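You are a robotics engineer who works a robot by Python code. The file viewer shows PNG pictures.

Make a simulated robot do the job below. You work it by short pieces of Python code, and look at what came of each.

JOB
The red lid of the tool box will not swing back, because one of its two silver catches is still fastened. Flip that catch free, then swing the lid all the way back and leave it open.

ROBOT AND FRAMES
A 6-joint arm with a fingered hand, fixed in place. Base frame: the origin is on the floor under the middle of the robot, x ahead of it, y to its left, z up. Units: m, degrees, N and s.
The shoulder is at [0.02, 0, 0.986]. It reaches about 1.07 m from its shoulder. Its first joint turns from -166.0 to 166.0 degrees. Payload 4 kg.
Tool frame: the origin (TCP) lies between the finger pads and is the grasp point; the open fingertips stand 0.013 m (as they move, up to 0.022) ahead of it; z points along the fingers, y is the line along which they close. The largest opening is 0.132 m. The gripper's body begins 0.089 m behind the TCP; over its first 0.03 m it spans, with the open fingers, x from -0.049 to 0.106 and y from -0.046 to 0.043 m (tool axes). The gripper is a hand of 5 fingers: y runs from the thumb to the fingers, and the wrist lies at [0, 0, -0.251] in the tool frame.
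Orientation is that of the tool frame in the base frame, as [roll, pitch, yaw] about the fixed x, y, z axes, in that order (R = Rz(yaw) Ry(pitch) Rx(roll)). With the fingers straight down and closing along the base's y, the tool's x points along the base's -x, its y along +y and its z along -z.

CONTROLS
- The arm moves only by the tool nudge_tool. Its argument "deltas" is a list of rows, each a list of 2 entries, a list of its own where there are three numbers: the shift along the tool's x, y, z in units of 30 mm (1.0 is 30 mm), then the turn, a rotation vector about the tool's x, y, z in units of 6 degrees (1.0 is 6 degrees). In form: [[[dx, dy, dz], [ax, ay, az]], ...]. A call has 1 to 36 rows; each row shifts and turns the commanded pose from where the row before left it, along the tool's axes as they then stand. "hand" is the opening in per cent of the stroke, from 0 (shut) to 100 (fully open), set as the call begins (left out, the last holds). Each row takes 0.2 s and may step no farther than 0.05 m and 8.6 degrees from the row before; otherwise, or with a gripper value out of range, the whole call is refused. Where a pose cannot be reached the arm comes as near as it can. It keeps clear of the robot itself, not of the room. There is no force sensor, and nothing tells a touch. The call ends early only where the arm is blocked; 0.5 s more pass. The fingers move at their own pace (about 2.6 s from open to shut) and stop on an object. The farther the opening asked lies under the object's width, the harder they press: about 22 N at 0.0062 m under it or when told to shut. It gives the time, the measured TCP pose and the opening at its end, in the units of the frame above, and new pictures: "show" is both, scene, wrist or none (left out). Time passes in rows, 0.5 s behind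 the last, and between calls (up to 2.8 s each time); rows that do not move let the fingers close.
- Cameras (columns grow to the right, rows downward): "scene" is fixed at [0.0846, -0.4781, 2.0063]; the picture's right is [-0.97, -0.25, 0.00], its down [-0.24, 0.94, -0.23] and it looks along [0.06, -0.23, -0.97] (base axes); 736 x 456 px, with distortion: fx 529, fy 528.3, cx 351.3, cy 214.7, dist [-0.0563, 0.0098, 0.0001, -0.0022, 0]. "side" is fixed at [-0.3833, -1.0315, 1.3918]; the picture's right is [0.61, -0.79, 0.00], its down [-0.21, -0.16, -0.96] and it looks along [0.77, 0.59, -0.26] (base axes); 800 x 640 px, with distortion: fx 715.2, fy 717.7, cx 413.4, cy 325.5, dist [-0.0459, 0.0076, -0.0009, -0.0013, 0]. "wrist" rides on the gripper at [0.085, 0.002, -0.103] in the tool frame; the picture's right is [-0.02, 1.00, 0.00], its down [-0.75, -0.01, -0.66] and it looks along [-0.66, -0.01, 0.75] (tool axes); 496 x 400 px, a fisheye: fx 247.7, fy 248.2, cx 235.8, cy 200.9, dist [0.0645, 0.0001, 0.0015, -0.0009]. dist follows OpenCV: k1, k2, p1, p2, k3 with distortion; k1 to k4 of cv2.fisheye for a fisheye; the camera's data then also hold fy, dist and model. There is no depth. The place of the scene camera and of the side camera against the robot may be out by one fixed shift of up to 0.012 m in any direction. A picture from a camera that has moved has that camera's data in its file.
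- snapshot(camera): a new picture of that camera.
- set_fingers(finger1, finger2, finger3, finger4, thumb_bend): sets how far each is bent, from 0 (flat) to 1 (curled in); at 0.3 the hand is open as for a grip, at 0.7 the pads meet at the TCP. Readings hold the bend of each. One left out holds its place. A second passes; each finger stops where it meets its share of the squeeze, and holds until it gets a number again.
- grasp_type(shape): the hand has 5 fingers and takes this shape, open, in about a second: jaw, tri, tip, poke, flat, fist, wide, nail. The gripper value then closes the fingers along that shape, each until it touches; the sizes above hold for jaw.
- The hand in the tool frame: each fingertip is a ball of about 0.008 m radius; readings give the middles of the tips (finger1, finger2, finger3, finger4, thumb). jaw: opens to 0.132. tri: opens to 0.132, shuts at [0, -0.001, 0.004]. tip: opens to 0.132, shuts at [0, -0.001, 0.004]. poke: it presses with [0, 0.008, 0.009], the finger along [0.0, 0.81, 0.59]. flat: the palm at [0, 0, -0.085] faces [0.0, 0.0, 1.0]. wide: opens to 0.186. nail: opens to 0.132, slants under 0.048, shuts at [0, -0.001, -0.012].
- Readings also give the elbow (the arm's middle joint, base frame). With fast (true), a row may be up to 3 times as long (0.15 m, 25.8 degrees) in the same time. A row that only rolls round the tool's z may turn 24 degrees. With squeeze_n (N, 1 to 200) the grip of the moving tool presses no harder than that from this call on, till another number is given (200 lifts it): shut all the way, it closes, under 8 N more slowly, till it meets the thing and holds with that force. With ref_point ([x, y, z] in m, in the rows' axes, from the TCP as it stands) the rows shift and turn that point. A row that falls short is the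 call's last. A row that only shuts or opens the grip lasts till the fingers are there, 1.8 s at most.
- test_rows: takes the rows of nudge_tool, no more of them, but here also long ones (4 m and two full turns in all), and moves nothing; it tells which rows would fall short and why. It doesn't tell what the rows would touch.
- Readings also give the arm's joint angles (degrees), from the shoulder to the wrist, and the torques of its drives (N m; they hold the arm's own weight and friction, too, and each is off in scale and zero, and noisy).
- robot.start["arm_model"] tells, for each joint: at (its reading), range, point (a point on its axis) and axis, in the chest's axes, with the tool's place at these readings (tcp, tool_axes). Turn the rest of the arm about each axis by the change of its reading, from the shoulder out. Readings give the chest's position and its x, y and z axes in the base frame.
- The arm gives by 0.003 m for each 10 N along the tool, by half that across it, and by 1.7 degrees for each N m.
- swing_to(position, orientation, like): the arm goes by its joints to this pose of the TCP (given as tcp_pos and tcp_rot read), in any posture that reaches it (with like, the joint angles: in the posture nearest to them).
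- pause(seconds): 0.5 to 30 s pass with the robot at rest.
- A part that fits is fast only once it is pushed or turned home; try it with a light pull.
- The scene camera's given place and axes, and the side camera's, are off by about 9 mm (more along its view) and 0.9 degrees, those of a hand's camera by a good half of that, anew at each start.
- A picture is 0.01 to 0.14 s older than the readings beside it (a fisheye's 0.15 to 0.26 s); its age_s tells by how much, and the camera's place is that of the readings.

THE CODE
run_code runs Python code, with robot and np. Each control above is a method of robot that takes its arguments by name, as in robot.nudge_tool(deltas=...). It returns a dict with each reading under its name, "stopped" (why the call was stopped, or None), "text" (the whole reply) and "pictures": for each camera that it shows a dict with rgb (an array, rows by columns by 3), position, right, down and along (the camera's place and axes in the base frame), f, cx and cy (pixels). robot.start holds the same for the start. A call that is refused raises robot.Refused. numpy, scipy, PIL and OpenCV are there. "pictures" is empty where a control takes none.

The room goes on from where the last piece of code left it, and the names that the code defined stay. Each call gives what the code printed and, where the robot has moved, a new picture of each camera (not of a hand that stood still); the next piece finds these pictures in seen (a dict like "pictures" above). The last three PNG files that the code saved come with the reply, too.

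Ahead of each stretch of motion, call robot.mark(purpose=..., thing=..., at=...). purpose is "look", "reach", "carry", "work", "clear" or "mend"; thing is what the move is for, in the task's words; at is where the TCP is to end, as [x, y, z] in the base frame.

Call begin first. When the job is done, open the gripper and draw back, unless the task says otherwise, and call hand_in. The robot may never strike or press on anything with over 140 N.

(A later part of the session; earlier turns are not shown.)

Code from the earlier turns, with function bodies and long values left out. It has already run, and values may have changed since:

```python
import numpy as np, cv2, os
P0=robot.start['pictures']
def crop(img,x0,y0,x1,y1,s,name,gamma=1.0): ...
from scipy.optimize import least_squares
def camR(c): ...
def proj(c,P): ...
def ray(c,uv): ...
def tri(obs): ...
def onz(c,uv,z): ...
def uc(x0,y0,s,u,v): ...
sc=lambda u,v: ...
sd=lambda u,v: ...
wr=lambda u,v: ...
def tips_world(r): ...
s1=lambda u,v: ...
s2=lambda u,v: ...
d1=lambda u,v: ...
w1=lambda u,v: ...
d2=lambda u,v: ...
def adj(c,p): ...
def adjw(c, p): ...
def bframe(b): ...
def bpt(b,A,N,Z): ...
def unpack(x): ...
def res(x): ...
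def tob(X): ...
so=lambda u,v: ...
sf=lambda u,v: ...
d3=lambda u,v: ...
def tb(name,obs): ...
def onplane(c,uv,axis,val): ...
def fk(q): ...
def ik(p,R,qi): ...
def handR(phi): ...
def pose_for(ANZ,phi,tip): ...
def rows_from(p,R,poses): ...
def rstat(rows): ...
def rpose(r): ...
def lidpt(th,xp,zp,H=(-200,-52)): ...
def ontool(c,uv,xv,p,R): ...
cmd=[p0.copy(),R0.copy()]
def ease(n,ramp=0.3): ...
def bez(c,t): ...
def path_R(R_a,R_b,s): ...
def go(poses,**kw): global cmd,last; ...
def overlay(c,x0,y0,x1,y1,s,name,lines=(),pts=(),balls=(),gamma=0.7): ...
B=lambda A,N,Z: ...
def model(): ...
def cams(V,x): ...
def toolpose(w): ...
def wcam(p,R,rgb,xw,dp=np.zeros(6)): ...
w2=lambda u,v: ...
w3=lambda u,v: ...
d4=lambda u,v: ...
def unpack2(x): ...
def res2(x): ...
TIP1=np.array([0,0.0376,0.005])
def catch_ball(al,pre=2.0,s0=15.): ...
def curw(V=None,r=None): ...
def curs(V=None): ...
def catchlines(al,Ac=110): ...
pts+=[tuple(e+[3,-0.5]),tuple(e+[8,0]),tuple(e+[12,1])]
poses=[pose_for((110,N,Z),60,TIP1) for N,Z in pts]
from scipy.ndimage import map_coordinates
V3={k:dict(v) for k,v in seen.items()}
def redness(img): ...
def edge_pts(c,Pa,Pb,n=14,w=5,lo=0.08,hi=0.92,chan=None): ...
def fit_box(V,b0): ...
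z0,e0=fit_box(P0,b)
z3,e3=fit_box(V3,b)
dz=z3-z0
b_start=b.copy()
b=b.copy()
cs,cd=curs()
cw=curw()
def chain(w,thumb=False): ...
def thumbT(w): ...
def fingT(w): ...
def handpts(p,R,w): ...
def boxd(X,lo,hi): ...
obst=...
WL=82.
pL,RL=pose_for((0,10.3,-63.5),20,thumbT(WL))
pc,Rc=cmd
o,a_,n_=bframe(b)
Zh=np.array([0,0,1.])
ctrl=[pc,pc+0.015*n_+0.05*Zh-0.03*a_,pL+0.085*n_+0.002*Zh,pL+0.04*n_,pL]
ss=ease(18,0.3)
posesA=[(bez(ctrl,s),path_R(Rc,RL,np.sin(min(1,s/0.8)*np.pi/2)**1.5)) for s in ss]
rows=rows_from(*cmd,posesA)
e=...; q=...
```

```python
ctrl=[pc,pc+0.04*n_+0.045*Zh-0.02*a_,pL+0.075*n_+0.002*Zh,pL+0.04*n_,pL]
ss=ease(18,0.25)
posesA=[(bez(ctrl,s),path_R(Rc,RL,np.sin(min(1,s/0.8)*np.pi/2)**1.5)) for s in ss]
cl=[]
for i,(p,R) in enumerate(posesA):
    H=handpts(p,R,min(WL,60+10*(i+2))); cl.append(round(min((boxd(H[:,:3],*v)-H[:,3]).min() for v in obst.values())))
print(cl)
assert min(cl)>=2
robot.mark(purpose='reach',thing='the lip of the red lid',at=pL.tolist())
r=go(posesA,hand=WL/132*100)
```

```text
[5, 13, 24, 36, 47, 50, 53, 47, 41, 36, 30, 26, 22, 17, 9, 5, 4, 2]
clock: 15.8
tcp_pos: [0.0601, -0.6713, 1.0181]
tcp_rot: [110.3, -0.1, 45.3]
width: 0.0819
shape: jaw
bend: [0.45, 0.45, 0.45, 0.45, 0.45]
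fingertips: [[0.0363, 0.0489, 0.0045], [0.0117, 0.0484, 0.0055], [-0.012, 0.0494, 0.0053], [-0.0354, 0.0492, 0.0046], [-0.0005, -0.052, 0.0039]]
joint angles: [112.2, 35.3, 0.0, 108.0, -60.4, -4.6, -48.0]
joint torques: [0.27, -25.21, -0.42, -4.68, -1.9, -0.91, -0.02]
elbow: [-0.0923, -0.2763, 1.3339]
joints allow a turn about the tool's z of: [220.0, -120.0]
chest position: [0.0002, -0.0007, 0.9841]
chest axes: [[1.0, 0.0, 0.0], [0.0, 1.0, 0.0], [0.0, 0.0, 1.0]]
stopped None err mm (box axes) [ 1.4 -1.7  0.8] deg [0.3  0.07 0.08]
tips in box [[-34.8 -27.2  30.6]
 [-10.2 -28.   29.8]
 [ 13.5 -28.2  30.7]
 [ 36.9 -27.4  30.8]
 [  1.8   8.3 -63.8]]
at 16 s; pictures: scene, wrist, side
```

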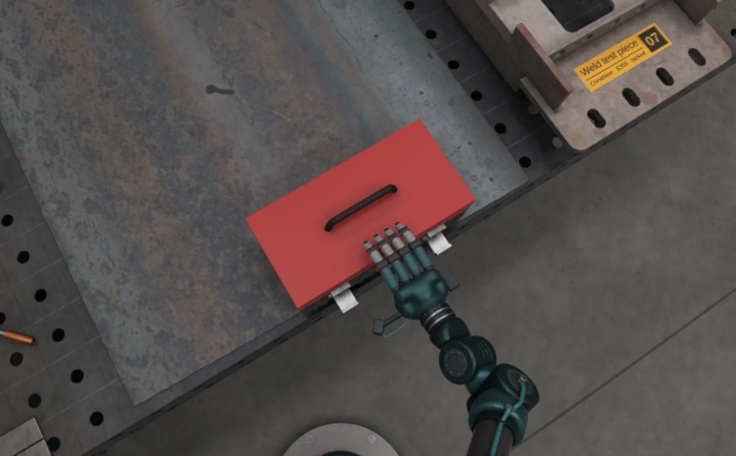

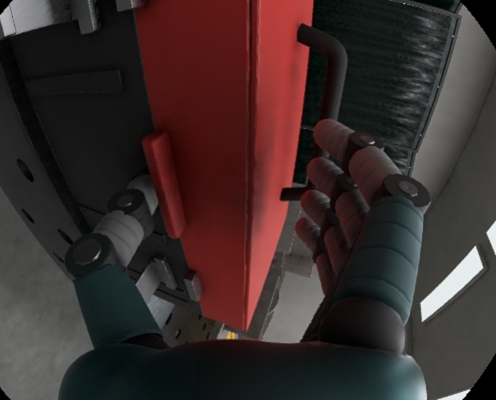

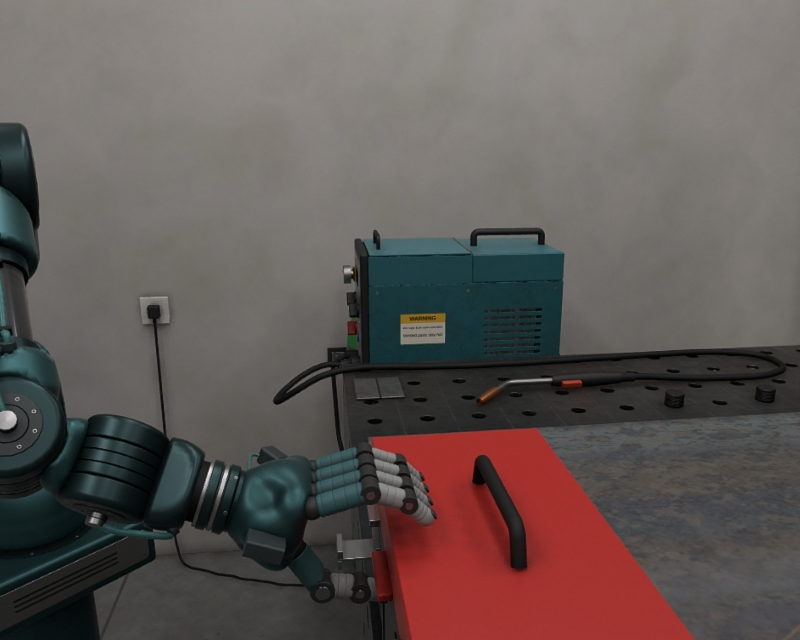

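```python
V4={k:dict(v) for k,v in seen.items()}
cs,cd=curs(); cw=curw()
lipl=[[B(-35,0,-43.5),B(-35,14,-43.5),B(34,14,-43.5),B(34,0,-43.5)],[B(-35,0,-51.5),B(-35,14,-51.5),B(34,14,-51.5),B(34,0,-51.5)]]
overlay(cw,90,110,220,260,7,'a.png',lipl,balls=tips_world(last)[4:],gamma=0.6)
overlay(cd,300,440,460,620,6,'b.png',lipl,balls=tips_world(last),gamma=0.6)
print(fit_box(V4,b_start)[0]-z3)
```

```text
[-0.0001 -0.      0.0007]
at 16 s; pictures: a.png, b.png
```

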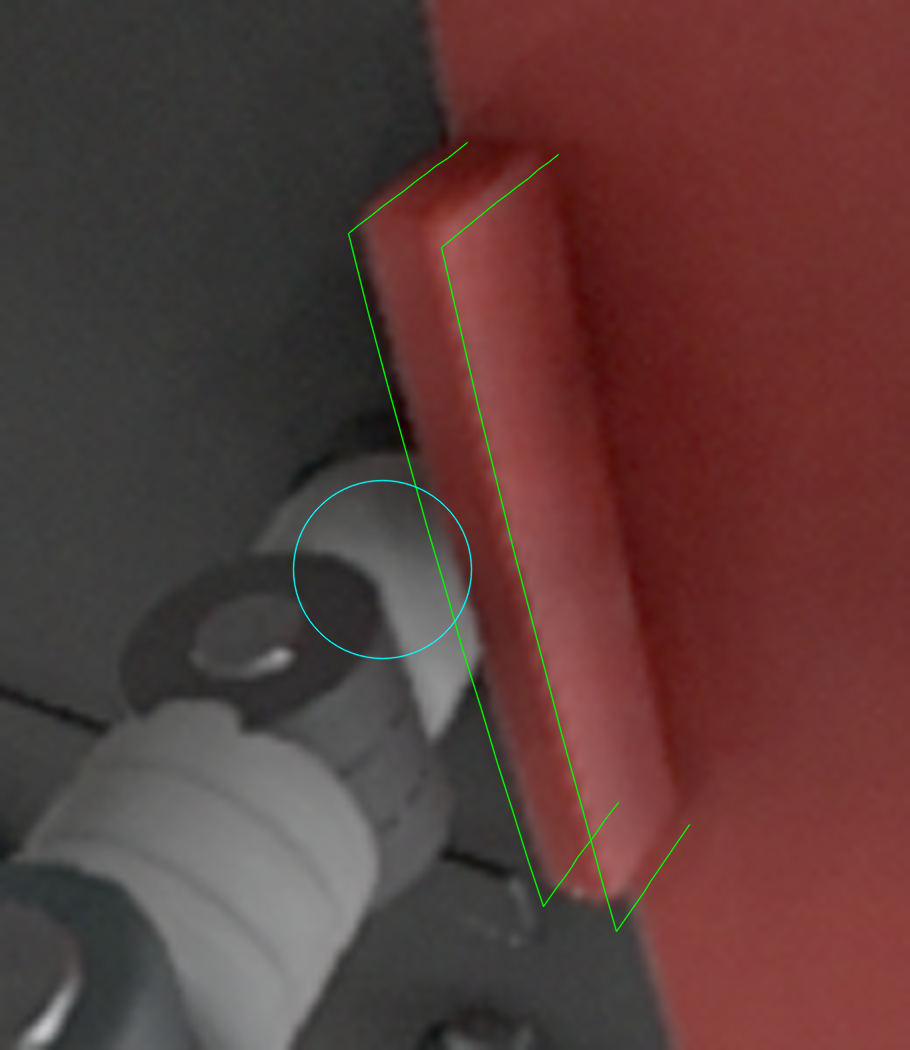

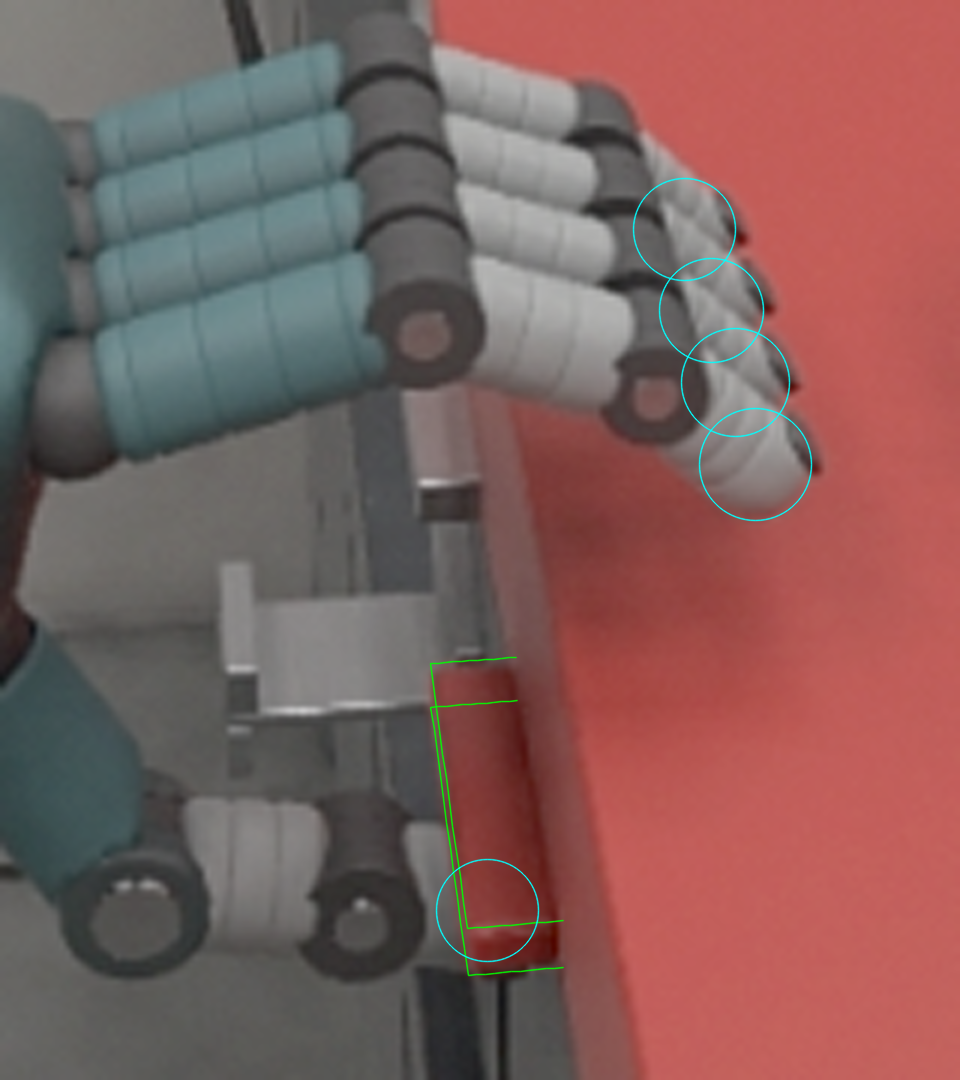

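```python
HL=(-200.,-54.)
ths=45*ease(18,0.3)
def sm(t): t=np.clip(t,0,1); return t*t*(3-2*t)
posesB=[]
for th in ths:
    xp=210.3-5.3*sm((th-5)/15); phi=20+12*sm(th/45)
    posesB.append(pose_for((0,*lidpt(th,xp,-9.5,HL)),phi,thumbT(WL)))
rows=rows_from(*cmd,posesB); print(rstat(rows))
t=robot.test_rows(deltas=rows)['text']; print(t); assert t.startswith('every row')
robot.mark(purpose='work',thing='the red lid',at=posesB[-1][0].tolist())
r=go(posesB)
```

```text
(18, array([ 1.7,  4.9,  7.7,  9.9, 11.2, 11.7, 11.6, 11.5, 11.4, 11.5, 11.5, 11.5, 11.5, 11.1,  9.8,  7.6,  4.8,  1.7]), array([0. , 0.1, 0.2, 0.4, 0.7, 1. , 1.1, 1.2, 1.3, 1.3, 1.2, 1.1, 1. , 0.7, 0.4, 0.2, 0.1, 0. ]))
every row is in reach
fingertips at the last pose, as now bent (base frame): [[0.155, -0.715, 1.201], [0.139, -0.732, 1.201], [0.122, -0.749, 1.201], [0.106, -0.764, 1.201], [0.091, -0.701, 1.117]]
clock: 19.7
tcp_pos: [0.1083, -0.7182, 1.163]
tcp_rot: [122.0, 0.0, 45.3]
width: 0.0815
shape: jaw
bend: [0.45, 0.45, 0.45, 0.45, 0.46]
fingertips: [[0.0363, 0.0489, 0.0045], [0.0116, 0.0495, 0.0046], [-0.012, 0.0494, 0.0053], [-0.0354, 0.0492, 0.0046], [0.0002, -0.0513, 0.0034]]
joint angles: [102.8, 27.7, 0.0, 82.3, -50.1, 20.1, -18.0]
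joint torques: [-0.15, -23.81, -0.3, -7.06, -0.57, -1.23, -0.02]
elbow: [-0.036, -0.2409, 1.3721]
joints allow a turn about the tool's z of: [190.0, -150.0]
chest position: [0.0002, -0.0007, 0.9841]
chest axes: [[1.0, 0.0, 0.0], [0.0, 1.0, 0.0], [0.0, 0.0, 1.0]]
stopped None err mm (box axes) [ 0.8 -0.5  2.1] deg [-0.    0.03 -0.02]
tips in box [[ -35.5 -103.   170.3]
 [ -10.8 -103.4  170.7]
 [  12.8 -104.   170.3]
 [  36.2 -103.3  170.5]
 [   0.6  -49.    85.9]]
at 20 s; pictures: scene, wrist, side
```

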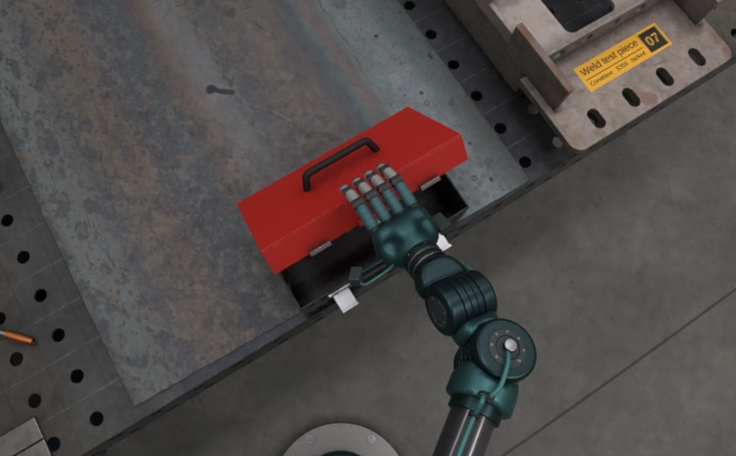

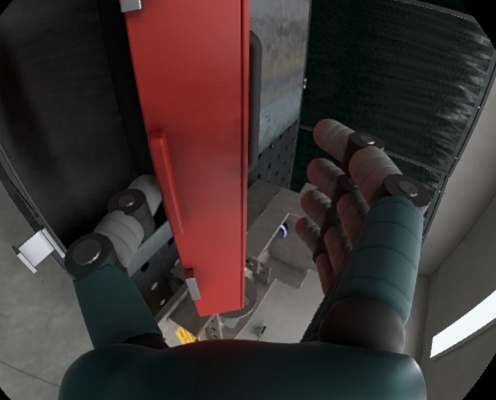

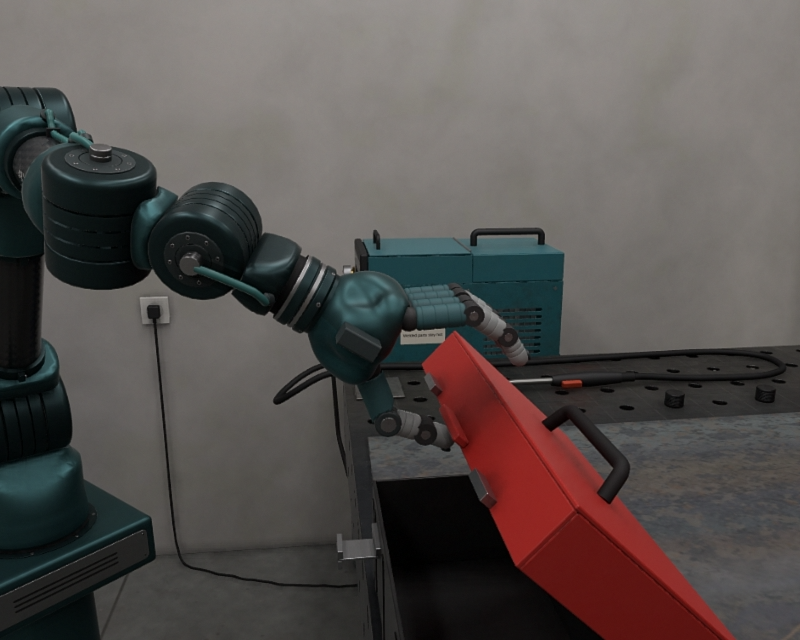

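```python
V5={k:dict(v) for k,v in seen.items()}
def LP(th,A,xp,zp,H=None,off=(0,0)):
    # point of the lid given in the closed lid's axes (origin N=-200, Z=-54), turned about the hinge H
    H=H or HL; N,Z=lidpt(th,xp-200-H[0],zp-54-H[1],H); return B(A,N+off[0],Z+off[1])
def lidlines(th,H=None):
    f=lambda *a: LP(th,*a,H)
    return [[f(-200,200,54),f(200,200,54),f(200,0,54),f(-200,0,54),f(-200,200,54),f(-200,200,0),f(200,200,0),f(200,200,54)],[f(200,200,0),f(200,0,0),f(200,0,54)],[f(-200,200,0),f(-200,0,0),f(-200,0,54)],
            [f(34,200,10.5),f(34,214,10.5),f(34,214,2.5),f(34,200,2.5)],[f(-35,200,10.5),f(-35,214,10.5),f(-35,214,2.5),f(-35,200,2.5)],[f(34,214,10.5),f(-35,214,10.5)]]
cs,cd=curs(); cw=curw()
overlay(cd,370,280,740,640,3,'a.png',lidlines(45.5),balls=tips_world(last))
overlay(cs,225,95,485,325,4,'b.png',lidlines(45.5))
overlay(cw,90,0,290,330,4,'c.png',lidlines(45.5),balls=tips_world(last)[4:],gamma=0.55)
```

```text
at 20 s; pictures: a.png, b.png, c.png
```

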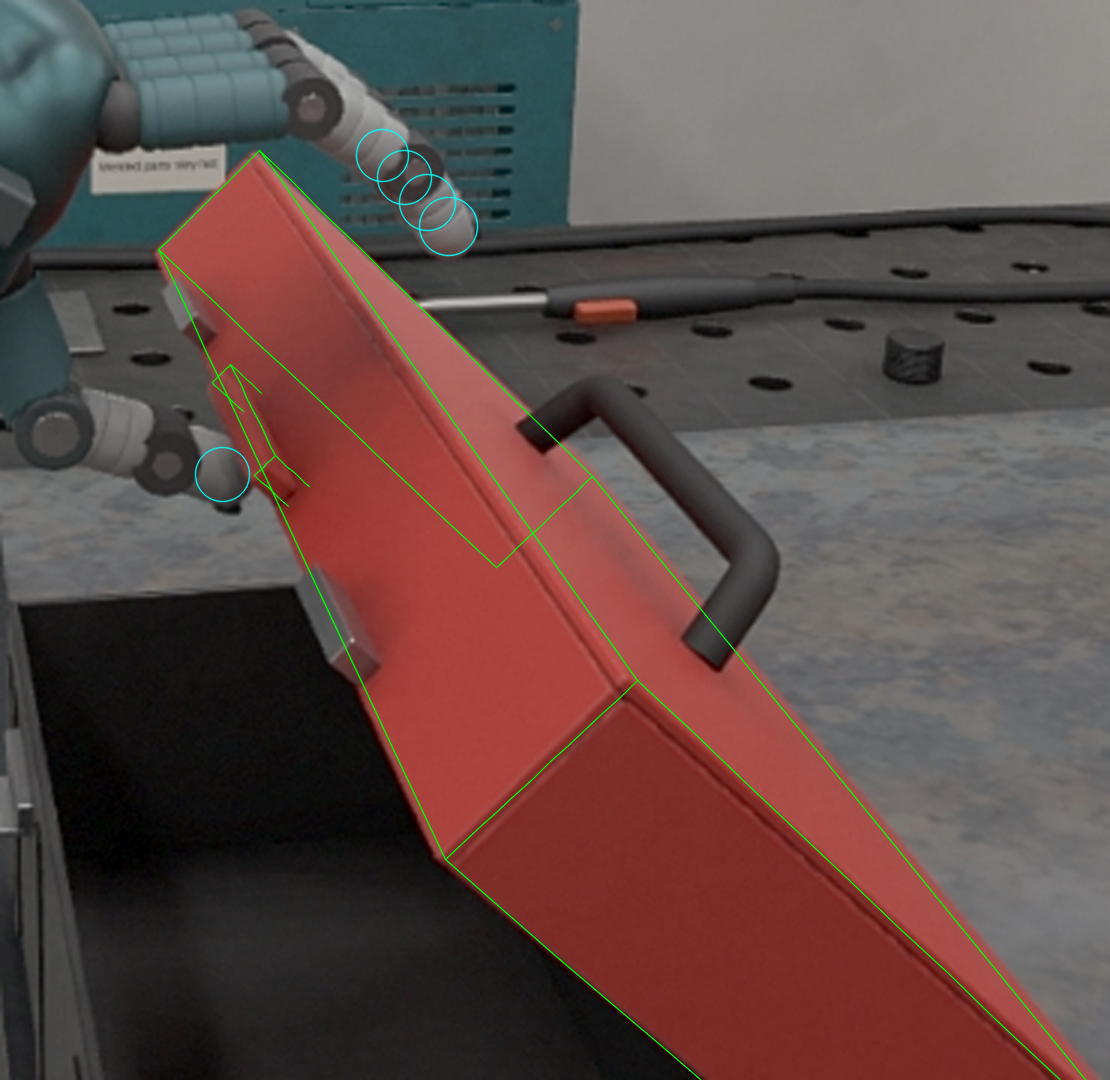

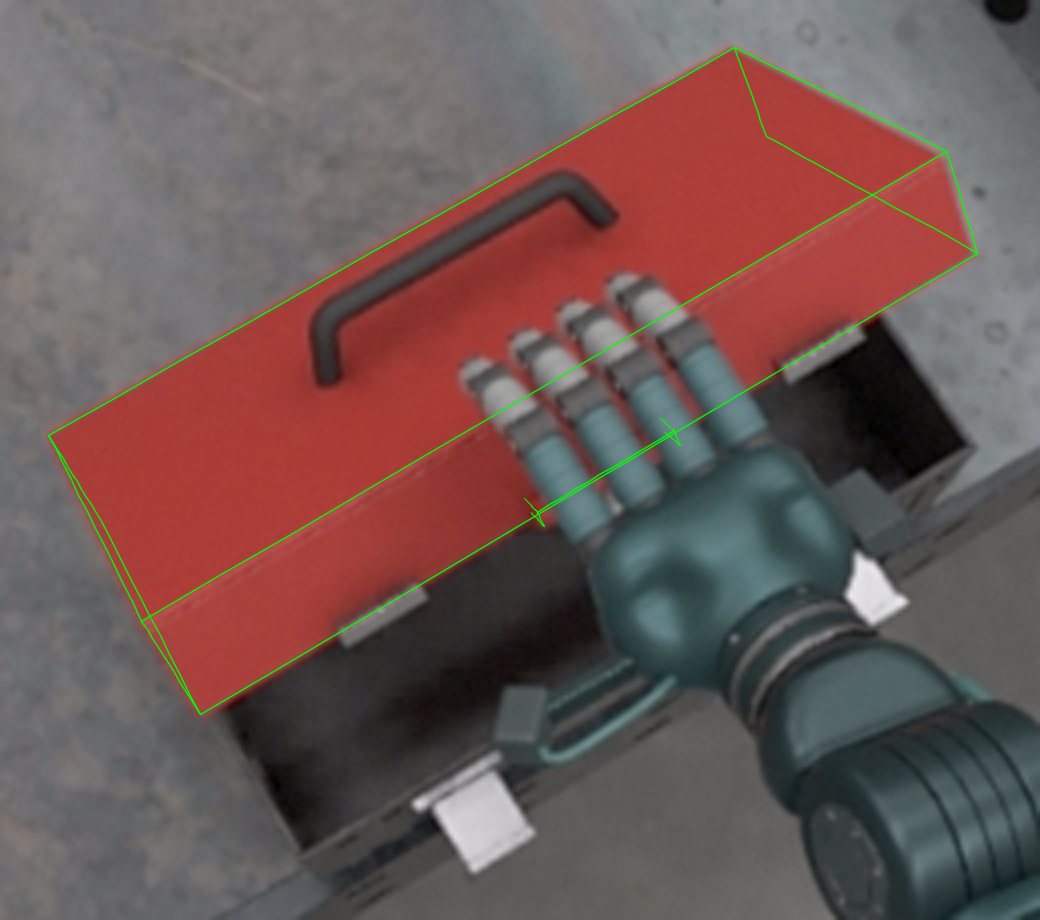

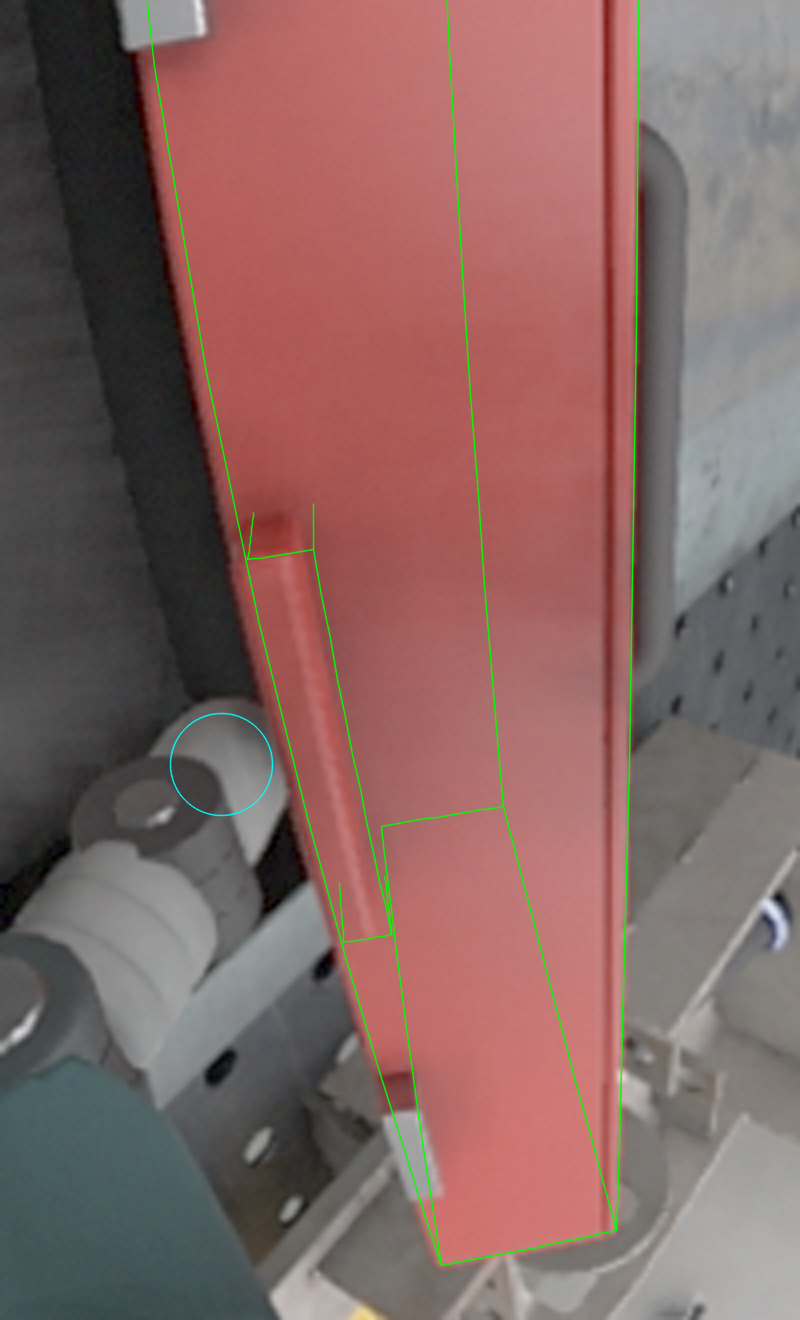

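```python
def fit_lid(V,th0,edges,w=4):
    cs,cd=curs(V); Cc={'S':cs,'D':cd}; ob=[]
    for k,e0,e1,lo,hi in edges:
        for u in edge_pts(Cc[k],LP(th0,*e0),LP(th0,*e1),w=w,lo=lo,hi=hi,n=10): ob.append((Cc[k],e0,e1,ray(Cc[k],u)))
    def f(z):
        r=[]
        for c,e0,e1,v in ob:
            da=bframe(b)[1]*z[3]/1000
            m=np.cross(LP(z[0],*e0,None,z[1:3])+da-c['position'],LP(z[0],*e1,None,z[1:3])+da-c['position']); r.append(v@m/np.linalg.norm(m)*c['f'])
        return r
    s=least_squares(f,[th0,0,0,0],loss='soft_l1'); return s.x,np.std(s.fun)
edges=[('D',(-200,200,54),(-200,200,0),.15,.85),('D',(-200,200,54),(-200,0,54),.05,.7),('D',(-200,0,54),(200,0,54),.55,.85),('D',(200,200,0),(200,0,0),.05,.4),('D',(130,200,0),(200,200,0),.4,.9),
 ('S',(-200,0,54),(200,0,54),.05,.95),('S',(200,0,54),(200,200,54),.1,.9),('S',(-200,200,0),(-135,200,0),.2,.9),('S',(135,200,0),(200,200,0),.3,.9),('S',(200,200,0),(200,200,54),.2,.8)]
zl,e=fit_lid(V5,45.3,edges); print(zl,e)
def tolid(X,th,off=(0,0)):
    A,N,Z=tob(X)*1000; t=np.radians(th); dn,dz=N-HL[0]-off[0],Z-HL[1]-off[1]; return np.array([A,dn*np.cos(t)+dz*np.sin(t),-dn*np.sin(t)+dz*np.cos(t)])
print([np.round(tolid(t,zl[0],zl[1:3]),1) for t in tips_world(last)])
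print('cmd thumb',tolid(cmd[0]+cmd[1]@thumbT(WL),zl[0],zl[1:3]))
t=np.radians(zl[0]); Rm=np.array([[np.cos(t),-np.sin(t)],[np.sin(t),np.cos(t)]]); print('hinge offset',np.linalg.solve(np.eye(2)-Rm,zl[1:3]))
d5=lambda u,v: uc(400,400,10,u,v)
crop(V5['side']['rgb'],400,400,490,470,10,'a.png',0.7)
overlay(cd,400,400,490,470,10,'b.png',lidlines(zl[0]),balls=[cmd[0]+cmd[1]@thumbT(WL)])
```

```text
[44.3811 -1.7476  1.5984 -2.146 ] 0.19318098056844946
[array([-35.5, 226.3,  90.1]), array([-10.8, 226.3,  90.7]), array([ 12.8, 225.6,  90.8]), array([ 36.2, 226.2,  90.4]), array([  0.6, 205.9,  -8. ])]
cmd thumb [ -0.     205.2217  -9.65  ]
hinge offset [-2.8331 -1.343 ]
at 20 s; pictures: a.png, b.png
```

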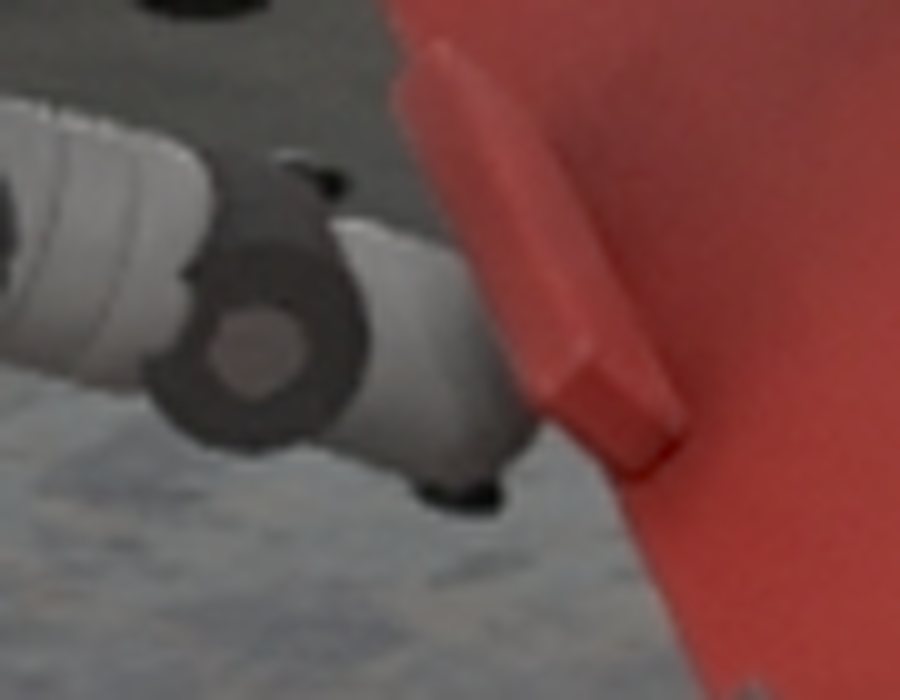

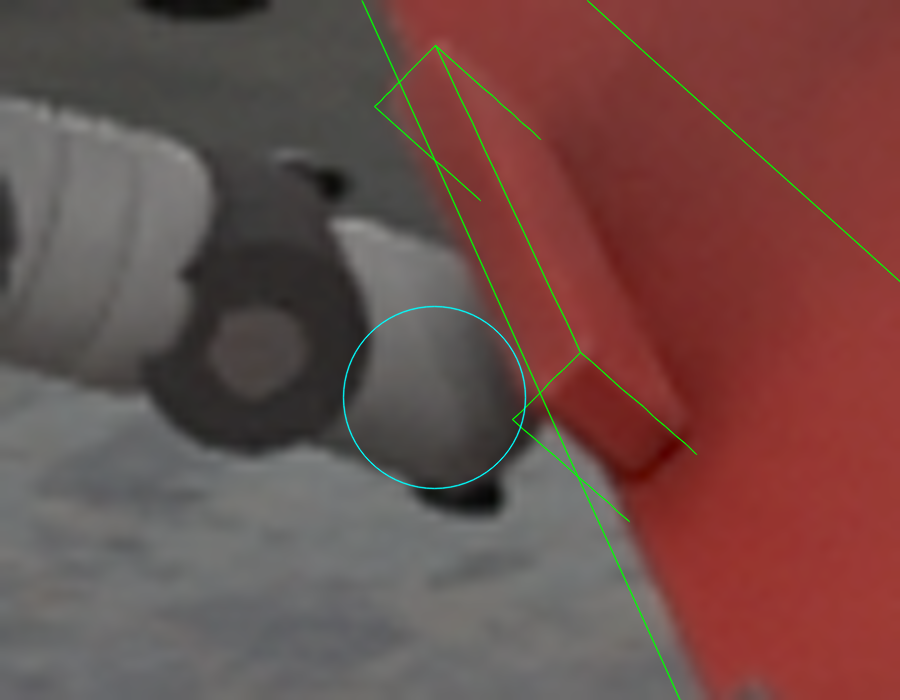

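```python
HL2=(-202.,-55.)
def lp2(th,xp,zp): return lidpt(th,xp-200-HL2[0],zp-54-HL2[1],HL2)
WC=19.
th0=44.4; n=9; ee=ease(n,0.4); posesC=[]
for i in range(n):
    w=max(WC,WL-50*(0.2*(i+1)+0.05)); th=th0+7*ee[i]+np.degrees((WL-w)/2*0.97/205); phi=32+13.5*ee[i]
    p,R=pose_for((0,*lp2(th,205.2-1.0*ee[i],-9.6)),phi,thumbT(w)); posesC.append((p,R))
    print(round(w),round(th,1),round(th-phi,1),np.round(tob(p)*1000,1),np.round(tolid(p+R@fingT(w),th,(-1.5,1.3)),1))
rows=rows_from(*cmd,posesC); print(rstat(rows))
robot.mark(purpose='work',thing='the red lid',at=posesC[-1][0].tolist())
r=go(posesC,hand=WC/132*100)
```

```text
70 46.3 13.9 [  0.  -74.2 128.3] [ -0.  224.2  75.6]
60 48.3 14.6 [  0.  -77.5 128.7] [  0.  222.6  65.7]
49 50.7 15.1 [  0.  -82.  129.6] [  0.  220.5  56. ]
39 53.1 15.4 [  0.  -86.8 130.6] [  0.  218.   46.4]
30 55.6 15.8 [ -0.  -91.6 131.5] [  0.  215.4  36.8]
19 58.0 16.1 [ -0.  -96.3 132.3] [ -0.  212.7  27.2]
19 59.0 15.3 [  0.  -99.8 133.7] [  0.  211.9  26.9]
19 59.7 14.7 [   0.  -102.2  134.6] [  0.  211.4  27. ]
19 59.9 14.4 [   0.  -103.1  135. ] [  0.  211.2  27. ]
(9, array([1.6, 3.4, 4.5, 4.9, 4.8, 4.7, 3.8, 2.6, 0.9]), array([0.5, 1.3, 1.9, 2.1, 2.1, 2.1, 1.9, 1.3, 0.5]))
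clock: 22.0
tcp_pos: [0.131, -0.7403, 1.1672]
tcp_rot: [135.5, 0.2, 45.4]
width: 0.0176
shape: jaw
bend: [0.72, 0.72, 0.71, 0.72, 0.61]
fingertips: [[0.0351, 0.0051, 0.0029], [0.012, 0.0053, 0.0017], [-0.0124, 0.0052, 0.0025], [-0.035, 0.0048, 0.0023], [0.0, -0.0184, -0.0015]]
joint angles: [97.1, 32.8, 0.0, 64.0, -47.4, 41.0, -7.4]
joint torques: [0.37, -26.57, -0.45, -6.35, -0.07, -1.0, -0.05]
elbow: [-0.0151, -0.2791, 1.3474]
joints allow a turn about the tool's z of: [180.0, -160.0]
chest position: [0.0002, -0.0007, 0.9841]
chest axes: [[1.0, 0.0, 0.0], [0.0, 1.0, 0.0], [0.0, 0.0, 1.0]]
stopped None err mm (box axes) [ 0.5 -1.9  0.4] deg [-0.   -0.05 -0.24]
tips in box [[ -34.6 -110.6  136.8]
 [ -11.5 -109.9  137.8]
 [  12.9 -110.5  137.3]
 [  35.5 -110.1  137.2]
 [   0.6  -90.8  123.6]]
at 22 s; pictures: scene, wrist, side
```

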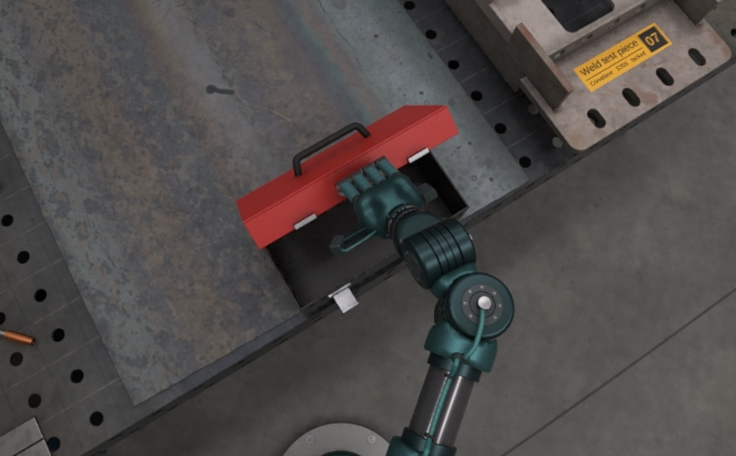

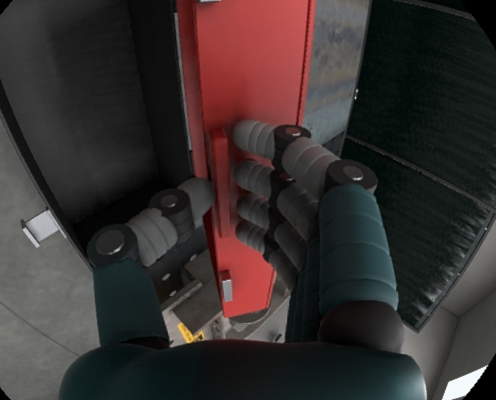

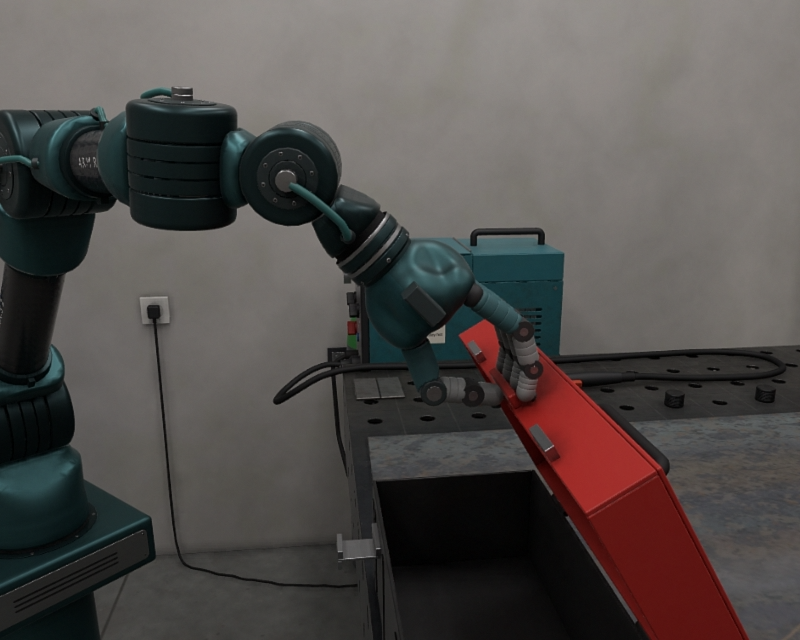

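```python
V6={k:dict(v) for k,v in seen.items()}
edges=[('D',(-200,200,54),(-200,200,0),.15,.85),('D',(-200,200,54),(200,200,54),.6,.78),('D',(200,200,54),(200,0,54),.3,.5),('D',(200,200,0),(200,0,0),.05,.4),('D',(130,200,0),(200,200,0),.4,.9),
 ('S',(-200,0,54),(200,0,54),.05,.2),('S',(-200,0,54),(200,0,54),.75,.95),('S',(200,0,54),(200,200,54),.1,.9),('S',(-200,200,0),(-135,200,0),.2,.9),('S',(135,200,0),(200,200,0),.3,.9),('S',(200,200,0),(200,200,54),.2,.8)]
zl,e=fit_lid(V6,60,edges,w=5); print(zl,e)
print([np.round(tolid(t,zl[0],zl[1:3]),1) for t in tips_world(last)])
cs,cd=curs(); cw=curw()
overlay(cd,410,300,580,440,6,'a.png',lidlines(60,HL2),balls=tips_world(last))
crop(cw['rgb'],140,100,320,290,6,'b.png',0.6)
crop(cd['rgb'],460,340,560,430,10,'c.png',0.6)
```

```text
[59.7556 -2.4552  1.7458 -1.7454] 1.391665661675959
[array([-34.6, 209.6,  15.8]), array([-11.5, 210.8,  15.8]), array([ 12.9, 210.1,  16. ]), array([ 35.5, 210.2,  15.6]), array([  0.6, 208.1,  -7.9])]
at 22 s; pictures: a.png, b.png, c.png
```

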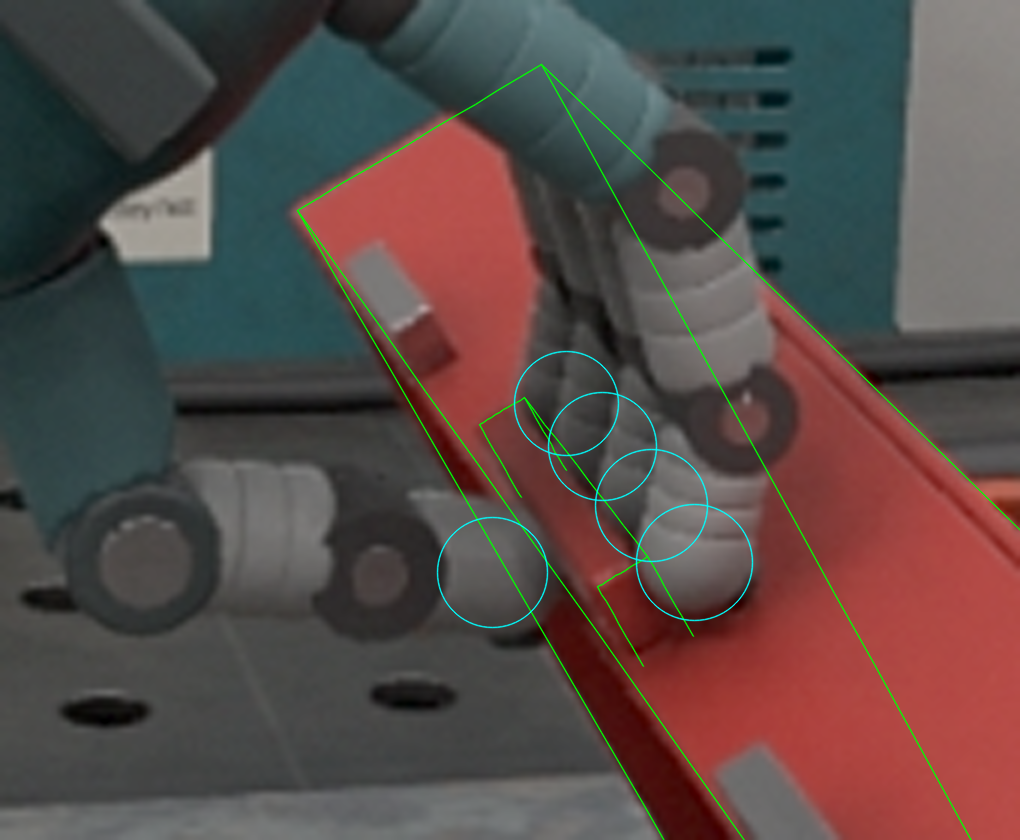

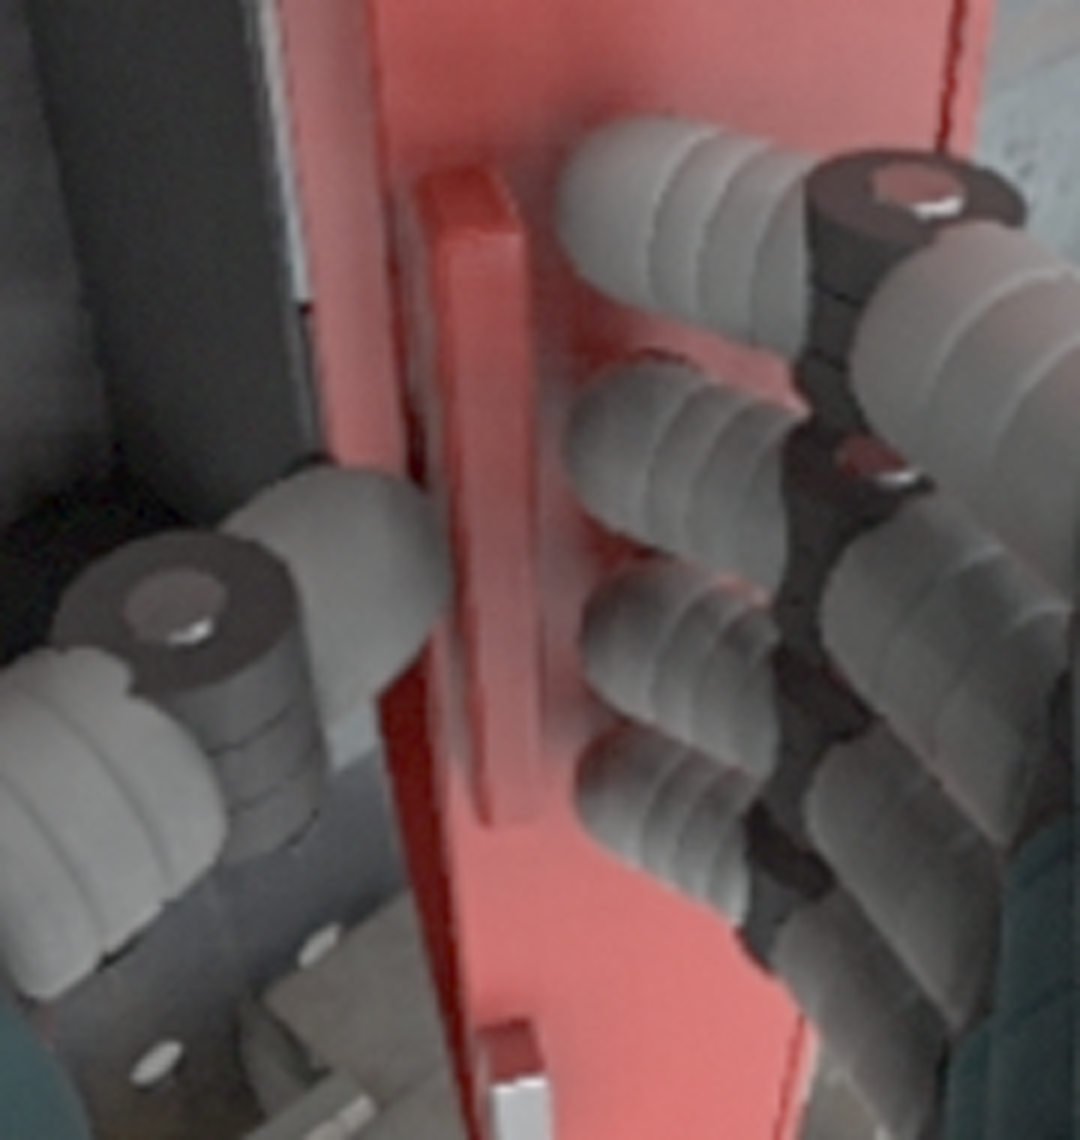

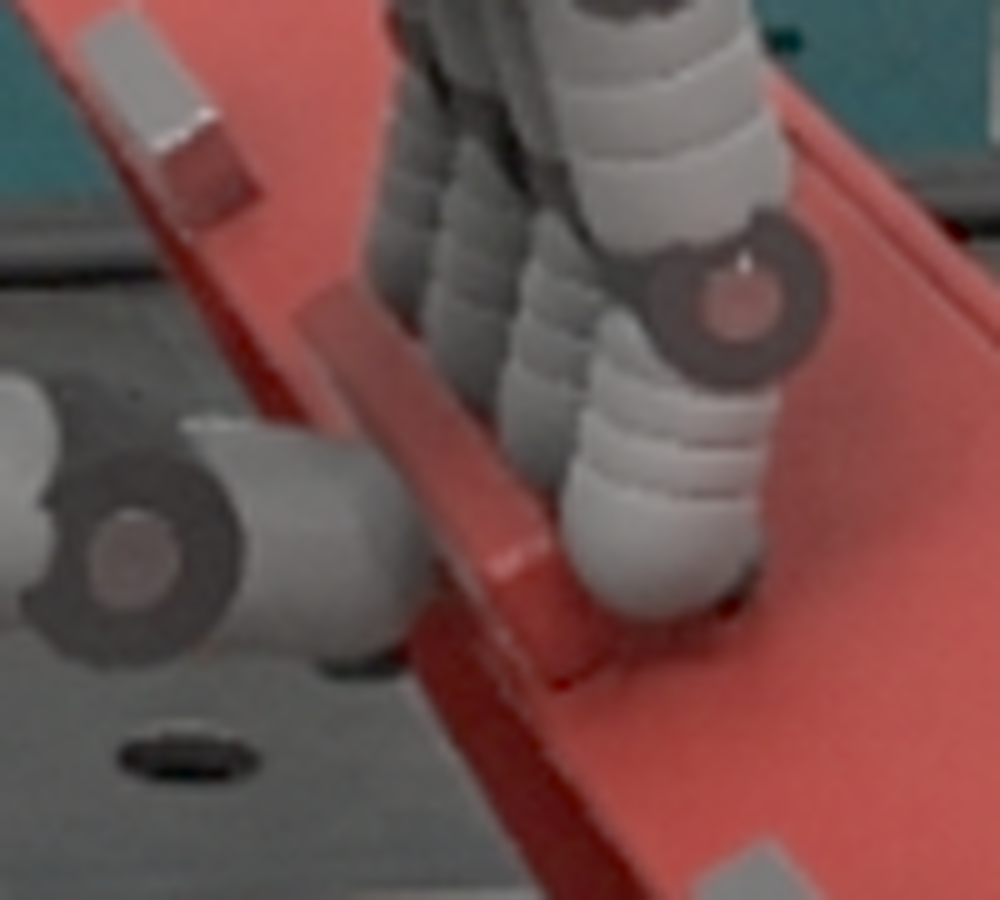

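```python
FT=np.array([0,0.0052,0.0022])
def tolid2(X,th):
    A,N,Z=tob(X)*1000; t=np.radians(th); dn,dz=N-HL2[0],Z-HL2[1]; return np.array([A,dn*np.cos(t)+dz*np.sin(t)+200+HL2[0],-dn*np.sin(t)+dz*np.cos(t)+54+HL2[1]])
f0=tolid2(cmd[0]+cmd[1]@FT,59.7); print(f0)
ee=ease(10,0.35); posesD=[]
for s in ee:
    th=59.7+18.3*s; phi=45.5+1.5*s
    posesD.append(pose_for((0,*lp2(th,f0[1]+(210.8-f0[1])*s,f0[2])),phi,FT))
rows=rows_from(*cmd,posesD); print(rstat(rows))
t=robot.test_rows(deltas=rows)['text']; print(t); assert t.startswith('every row')
robot.mark(purpose='work',thing='the red lid',at=posesD[-1][0].tolist())
r=go(posesD)
print([np.round(tolid2(t,78),1) for t in tips_world(last)])
```

```text
[ -0.     211.0688  15.0124]
(10, array([2. , 5.7, 8.2, 9.1, 9.1, 9.1, 9.1, 8.2, 5.7, 2. ]), array([0. , 0.1, 0.2, 0.2, 0.2, 0.2, 0.2, 0.2, 0.1, 0. ]))
every row is in reach
fingertips at the last pose, as now bent (base frame): [[0.205, -0.764, 1.189], [0.189, -0.781, 1.189], [0.173, -0.798, 1.19], [0.156, -0.814, 1.189], [0.166, -0.775, 1.175]]
clock: 24.7
tcp_pos: [0.1758, -0.7843, 1.186]
tcp_rot: [137.0, -0.1, 45.1]
width: 0.0191
shape: jaw
bend: [0.64, 0.64, 0.64, 0.64, 0.64]
fingertips: [[0.0344, 0.0173, 0.0054], [0.0114, 0.0183, 0.0048], [-0.0119, 0.018, 0.005], [-0.0348, 0.0176, 0.0059], [-0.0007, -0.0193, 0.0022]]
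joint angles: [93.4, 47.6, 0.0, 29.6, -61.4, 54.4, 16.5]
joint torques: [1.35, -30.51, -0.81, -5.77, 0.36, -0.69, -0.06]
elbow: [-0.0027, -0.3632, 1.2635]
joints allow a turn about the tool's z of: [160.0, -190.0]
chest position: [0.0002, -0.0007, 0.9841]
chest axes: [[1.0, 0.0, 0.0], [0.0, 1.0, 0.0], [0.0, 0.0, 1.0]]
stopped None err mm (box axes) [ 0.2  0.4 -0.4] deg [-0.   -0.04  0.19]
tips in box [[ -34.1 -184.2  162.1]
 [ -11.1 -184.5  163.2]
 [  12.2 -184.3  162.8]
 [  35.1 -184.6  161.8]
 [   0.9 -155.1  139.4]]
[array([-34.1, 214. ,  26.7]), array([-11.1, 215. ,  27.2]), array([ 12.2, 214.7,  27. ]), array([ 35.1, 213.7,  27. ]), array([  0.9, 197.9,  -6.4])]
at 25 s; pictures: scene, wrist, side
```

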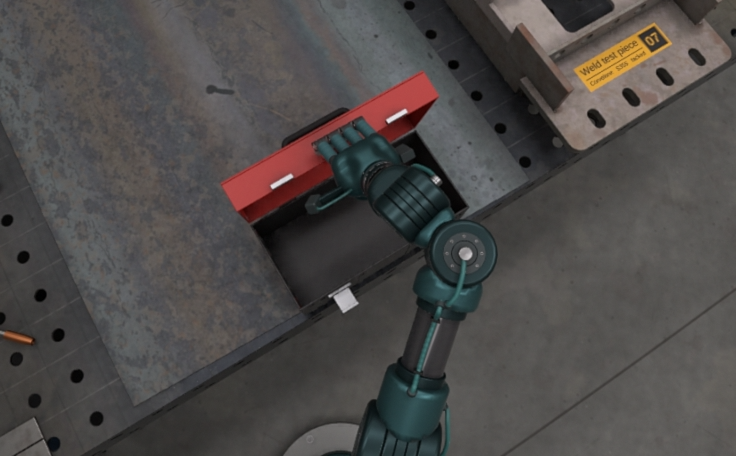

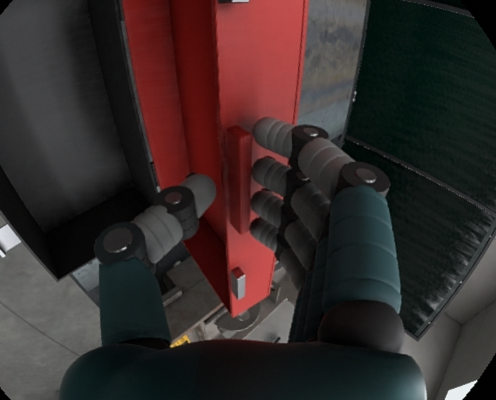

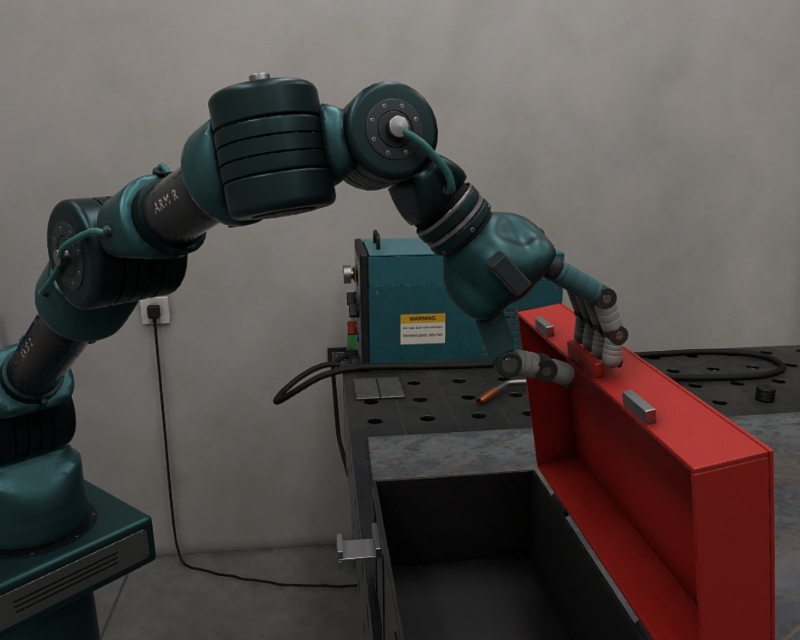

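```python
V7={k:dict(v) for k,v in seen.items()}
edges=[('D',(-200,200,54),(-200,200,0),.4,.85),('D',(-200,200,54),(200,200,54),.7,.95),('D',(200,200,54),(200,0,54),.1,.7),('D',(-200,200,0),(-200,0,0),.5,.9),
 ('S',(-200,200,54),(200,200,54),.05,.25),('S',(-200,200,54),(200,200,54),.75,.95),('S',(200,200,0),(200,0,0),.1,.7),('S',(200,200,0),(200,200,54),.2,.8),('S',(-200,200,0),(-200,200,54),.2,.8)]
zl,e=fit_lid(V7,81,edges,w=6); print(zl,e)
zl,e=fit_lid(V7,zl[0],edges,w=5); print(zl,e)
print([np.round(tolid(t,zl[0],zl[1:3]),1) for t in tips_world(last)])
cs,cd=curs(); cw=curw()
overlay(cd,500,280,790,500,4,'a.png',lidlines(zl[0],HL2),balls=tips_world(last))
crop(cw['rgb'],150,100,330,290,6,'b.png',0.6)
crop(cd['rgb'],545,315,645,405,10,'c.png',0.6)
```

```text
[80.7408 -2.6491  1.544  -2.1265] 0.2735624059130828
[80.7266 -2.6637  1.5653 -2.1335] 0.2778637117776324
[array([-34.1, 214.7,  16.3]), array([-11.1, 215.7,  16.8]), array([ 12.2, 215.4,  16.6]), array([ 35.1, 214.4,  16.7]), array([  0.9, 197. , -16. ])]
at 25 s; pictures: a.png, b.png, c.png
```

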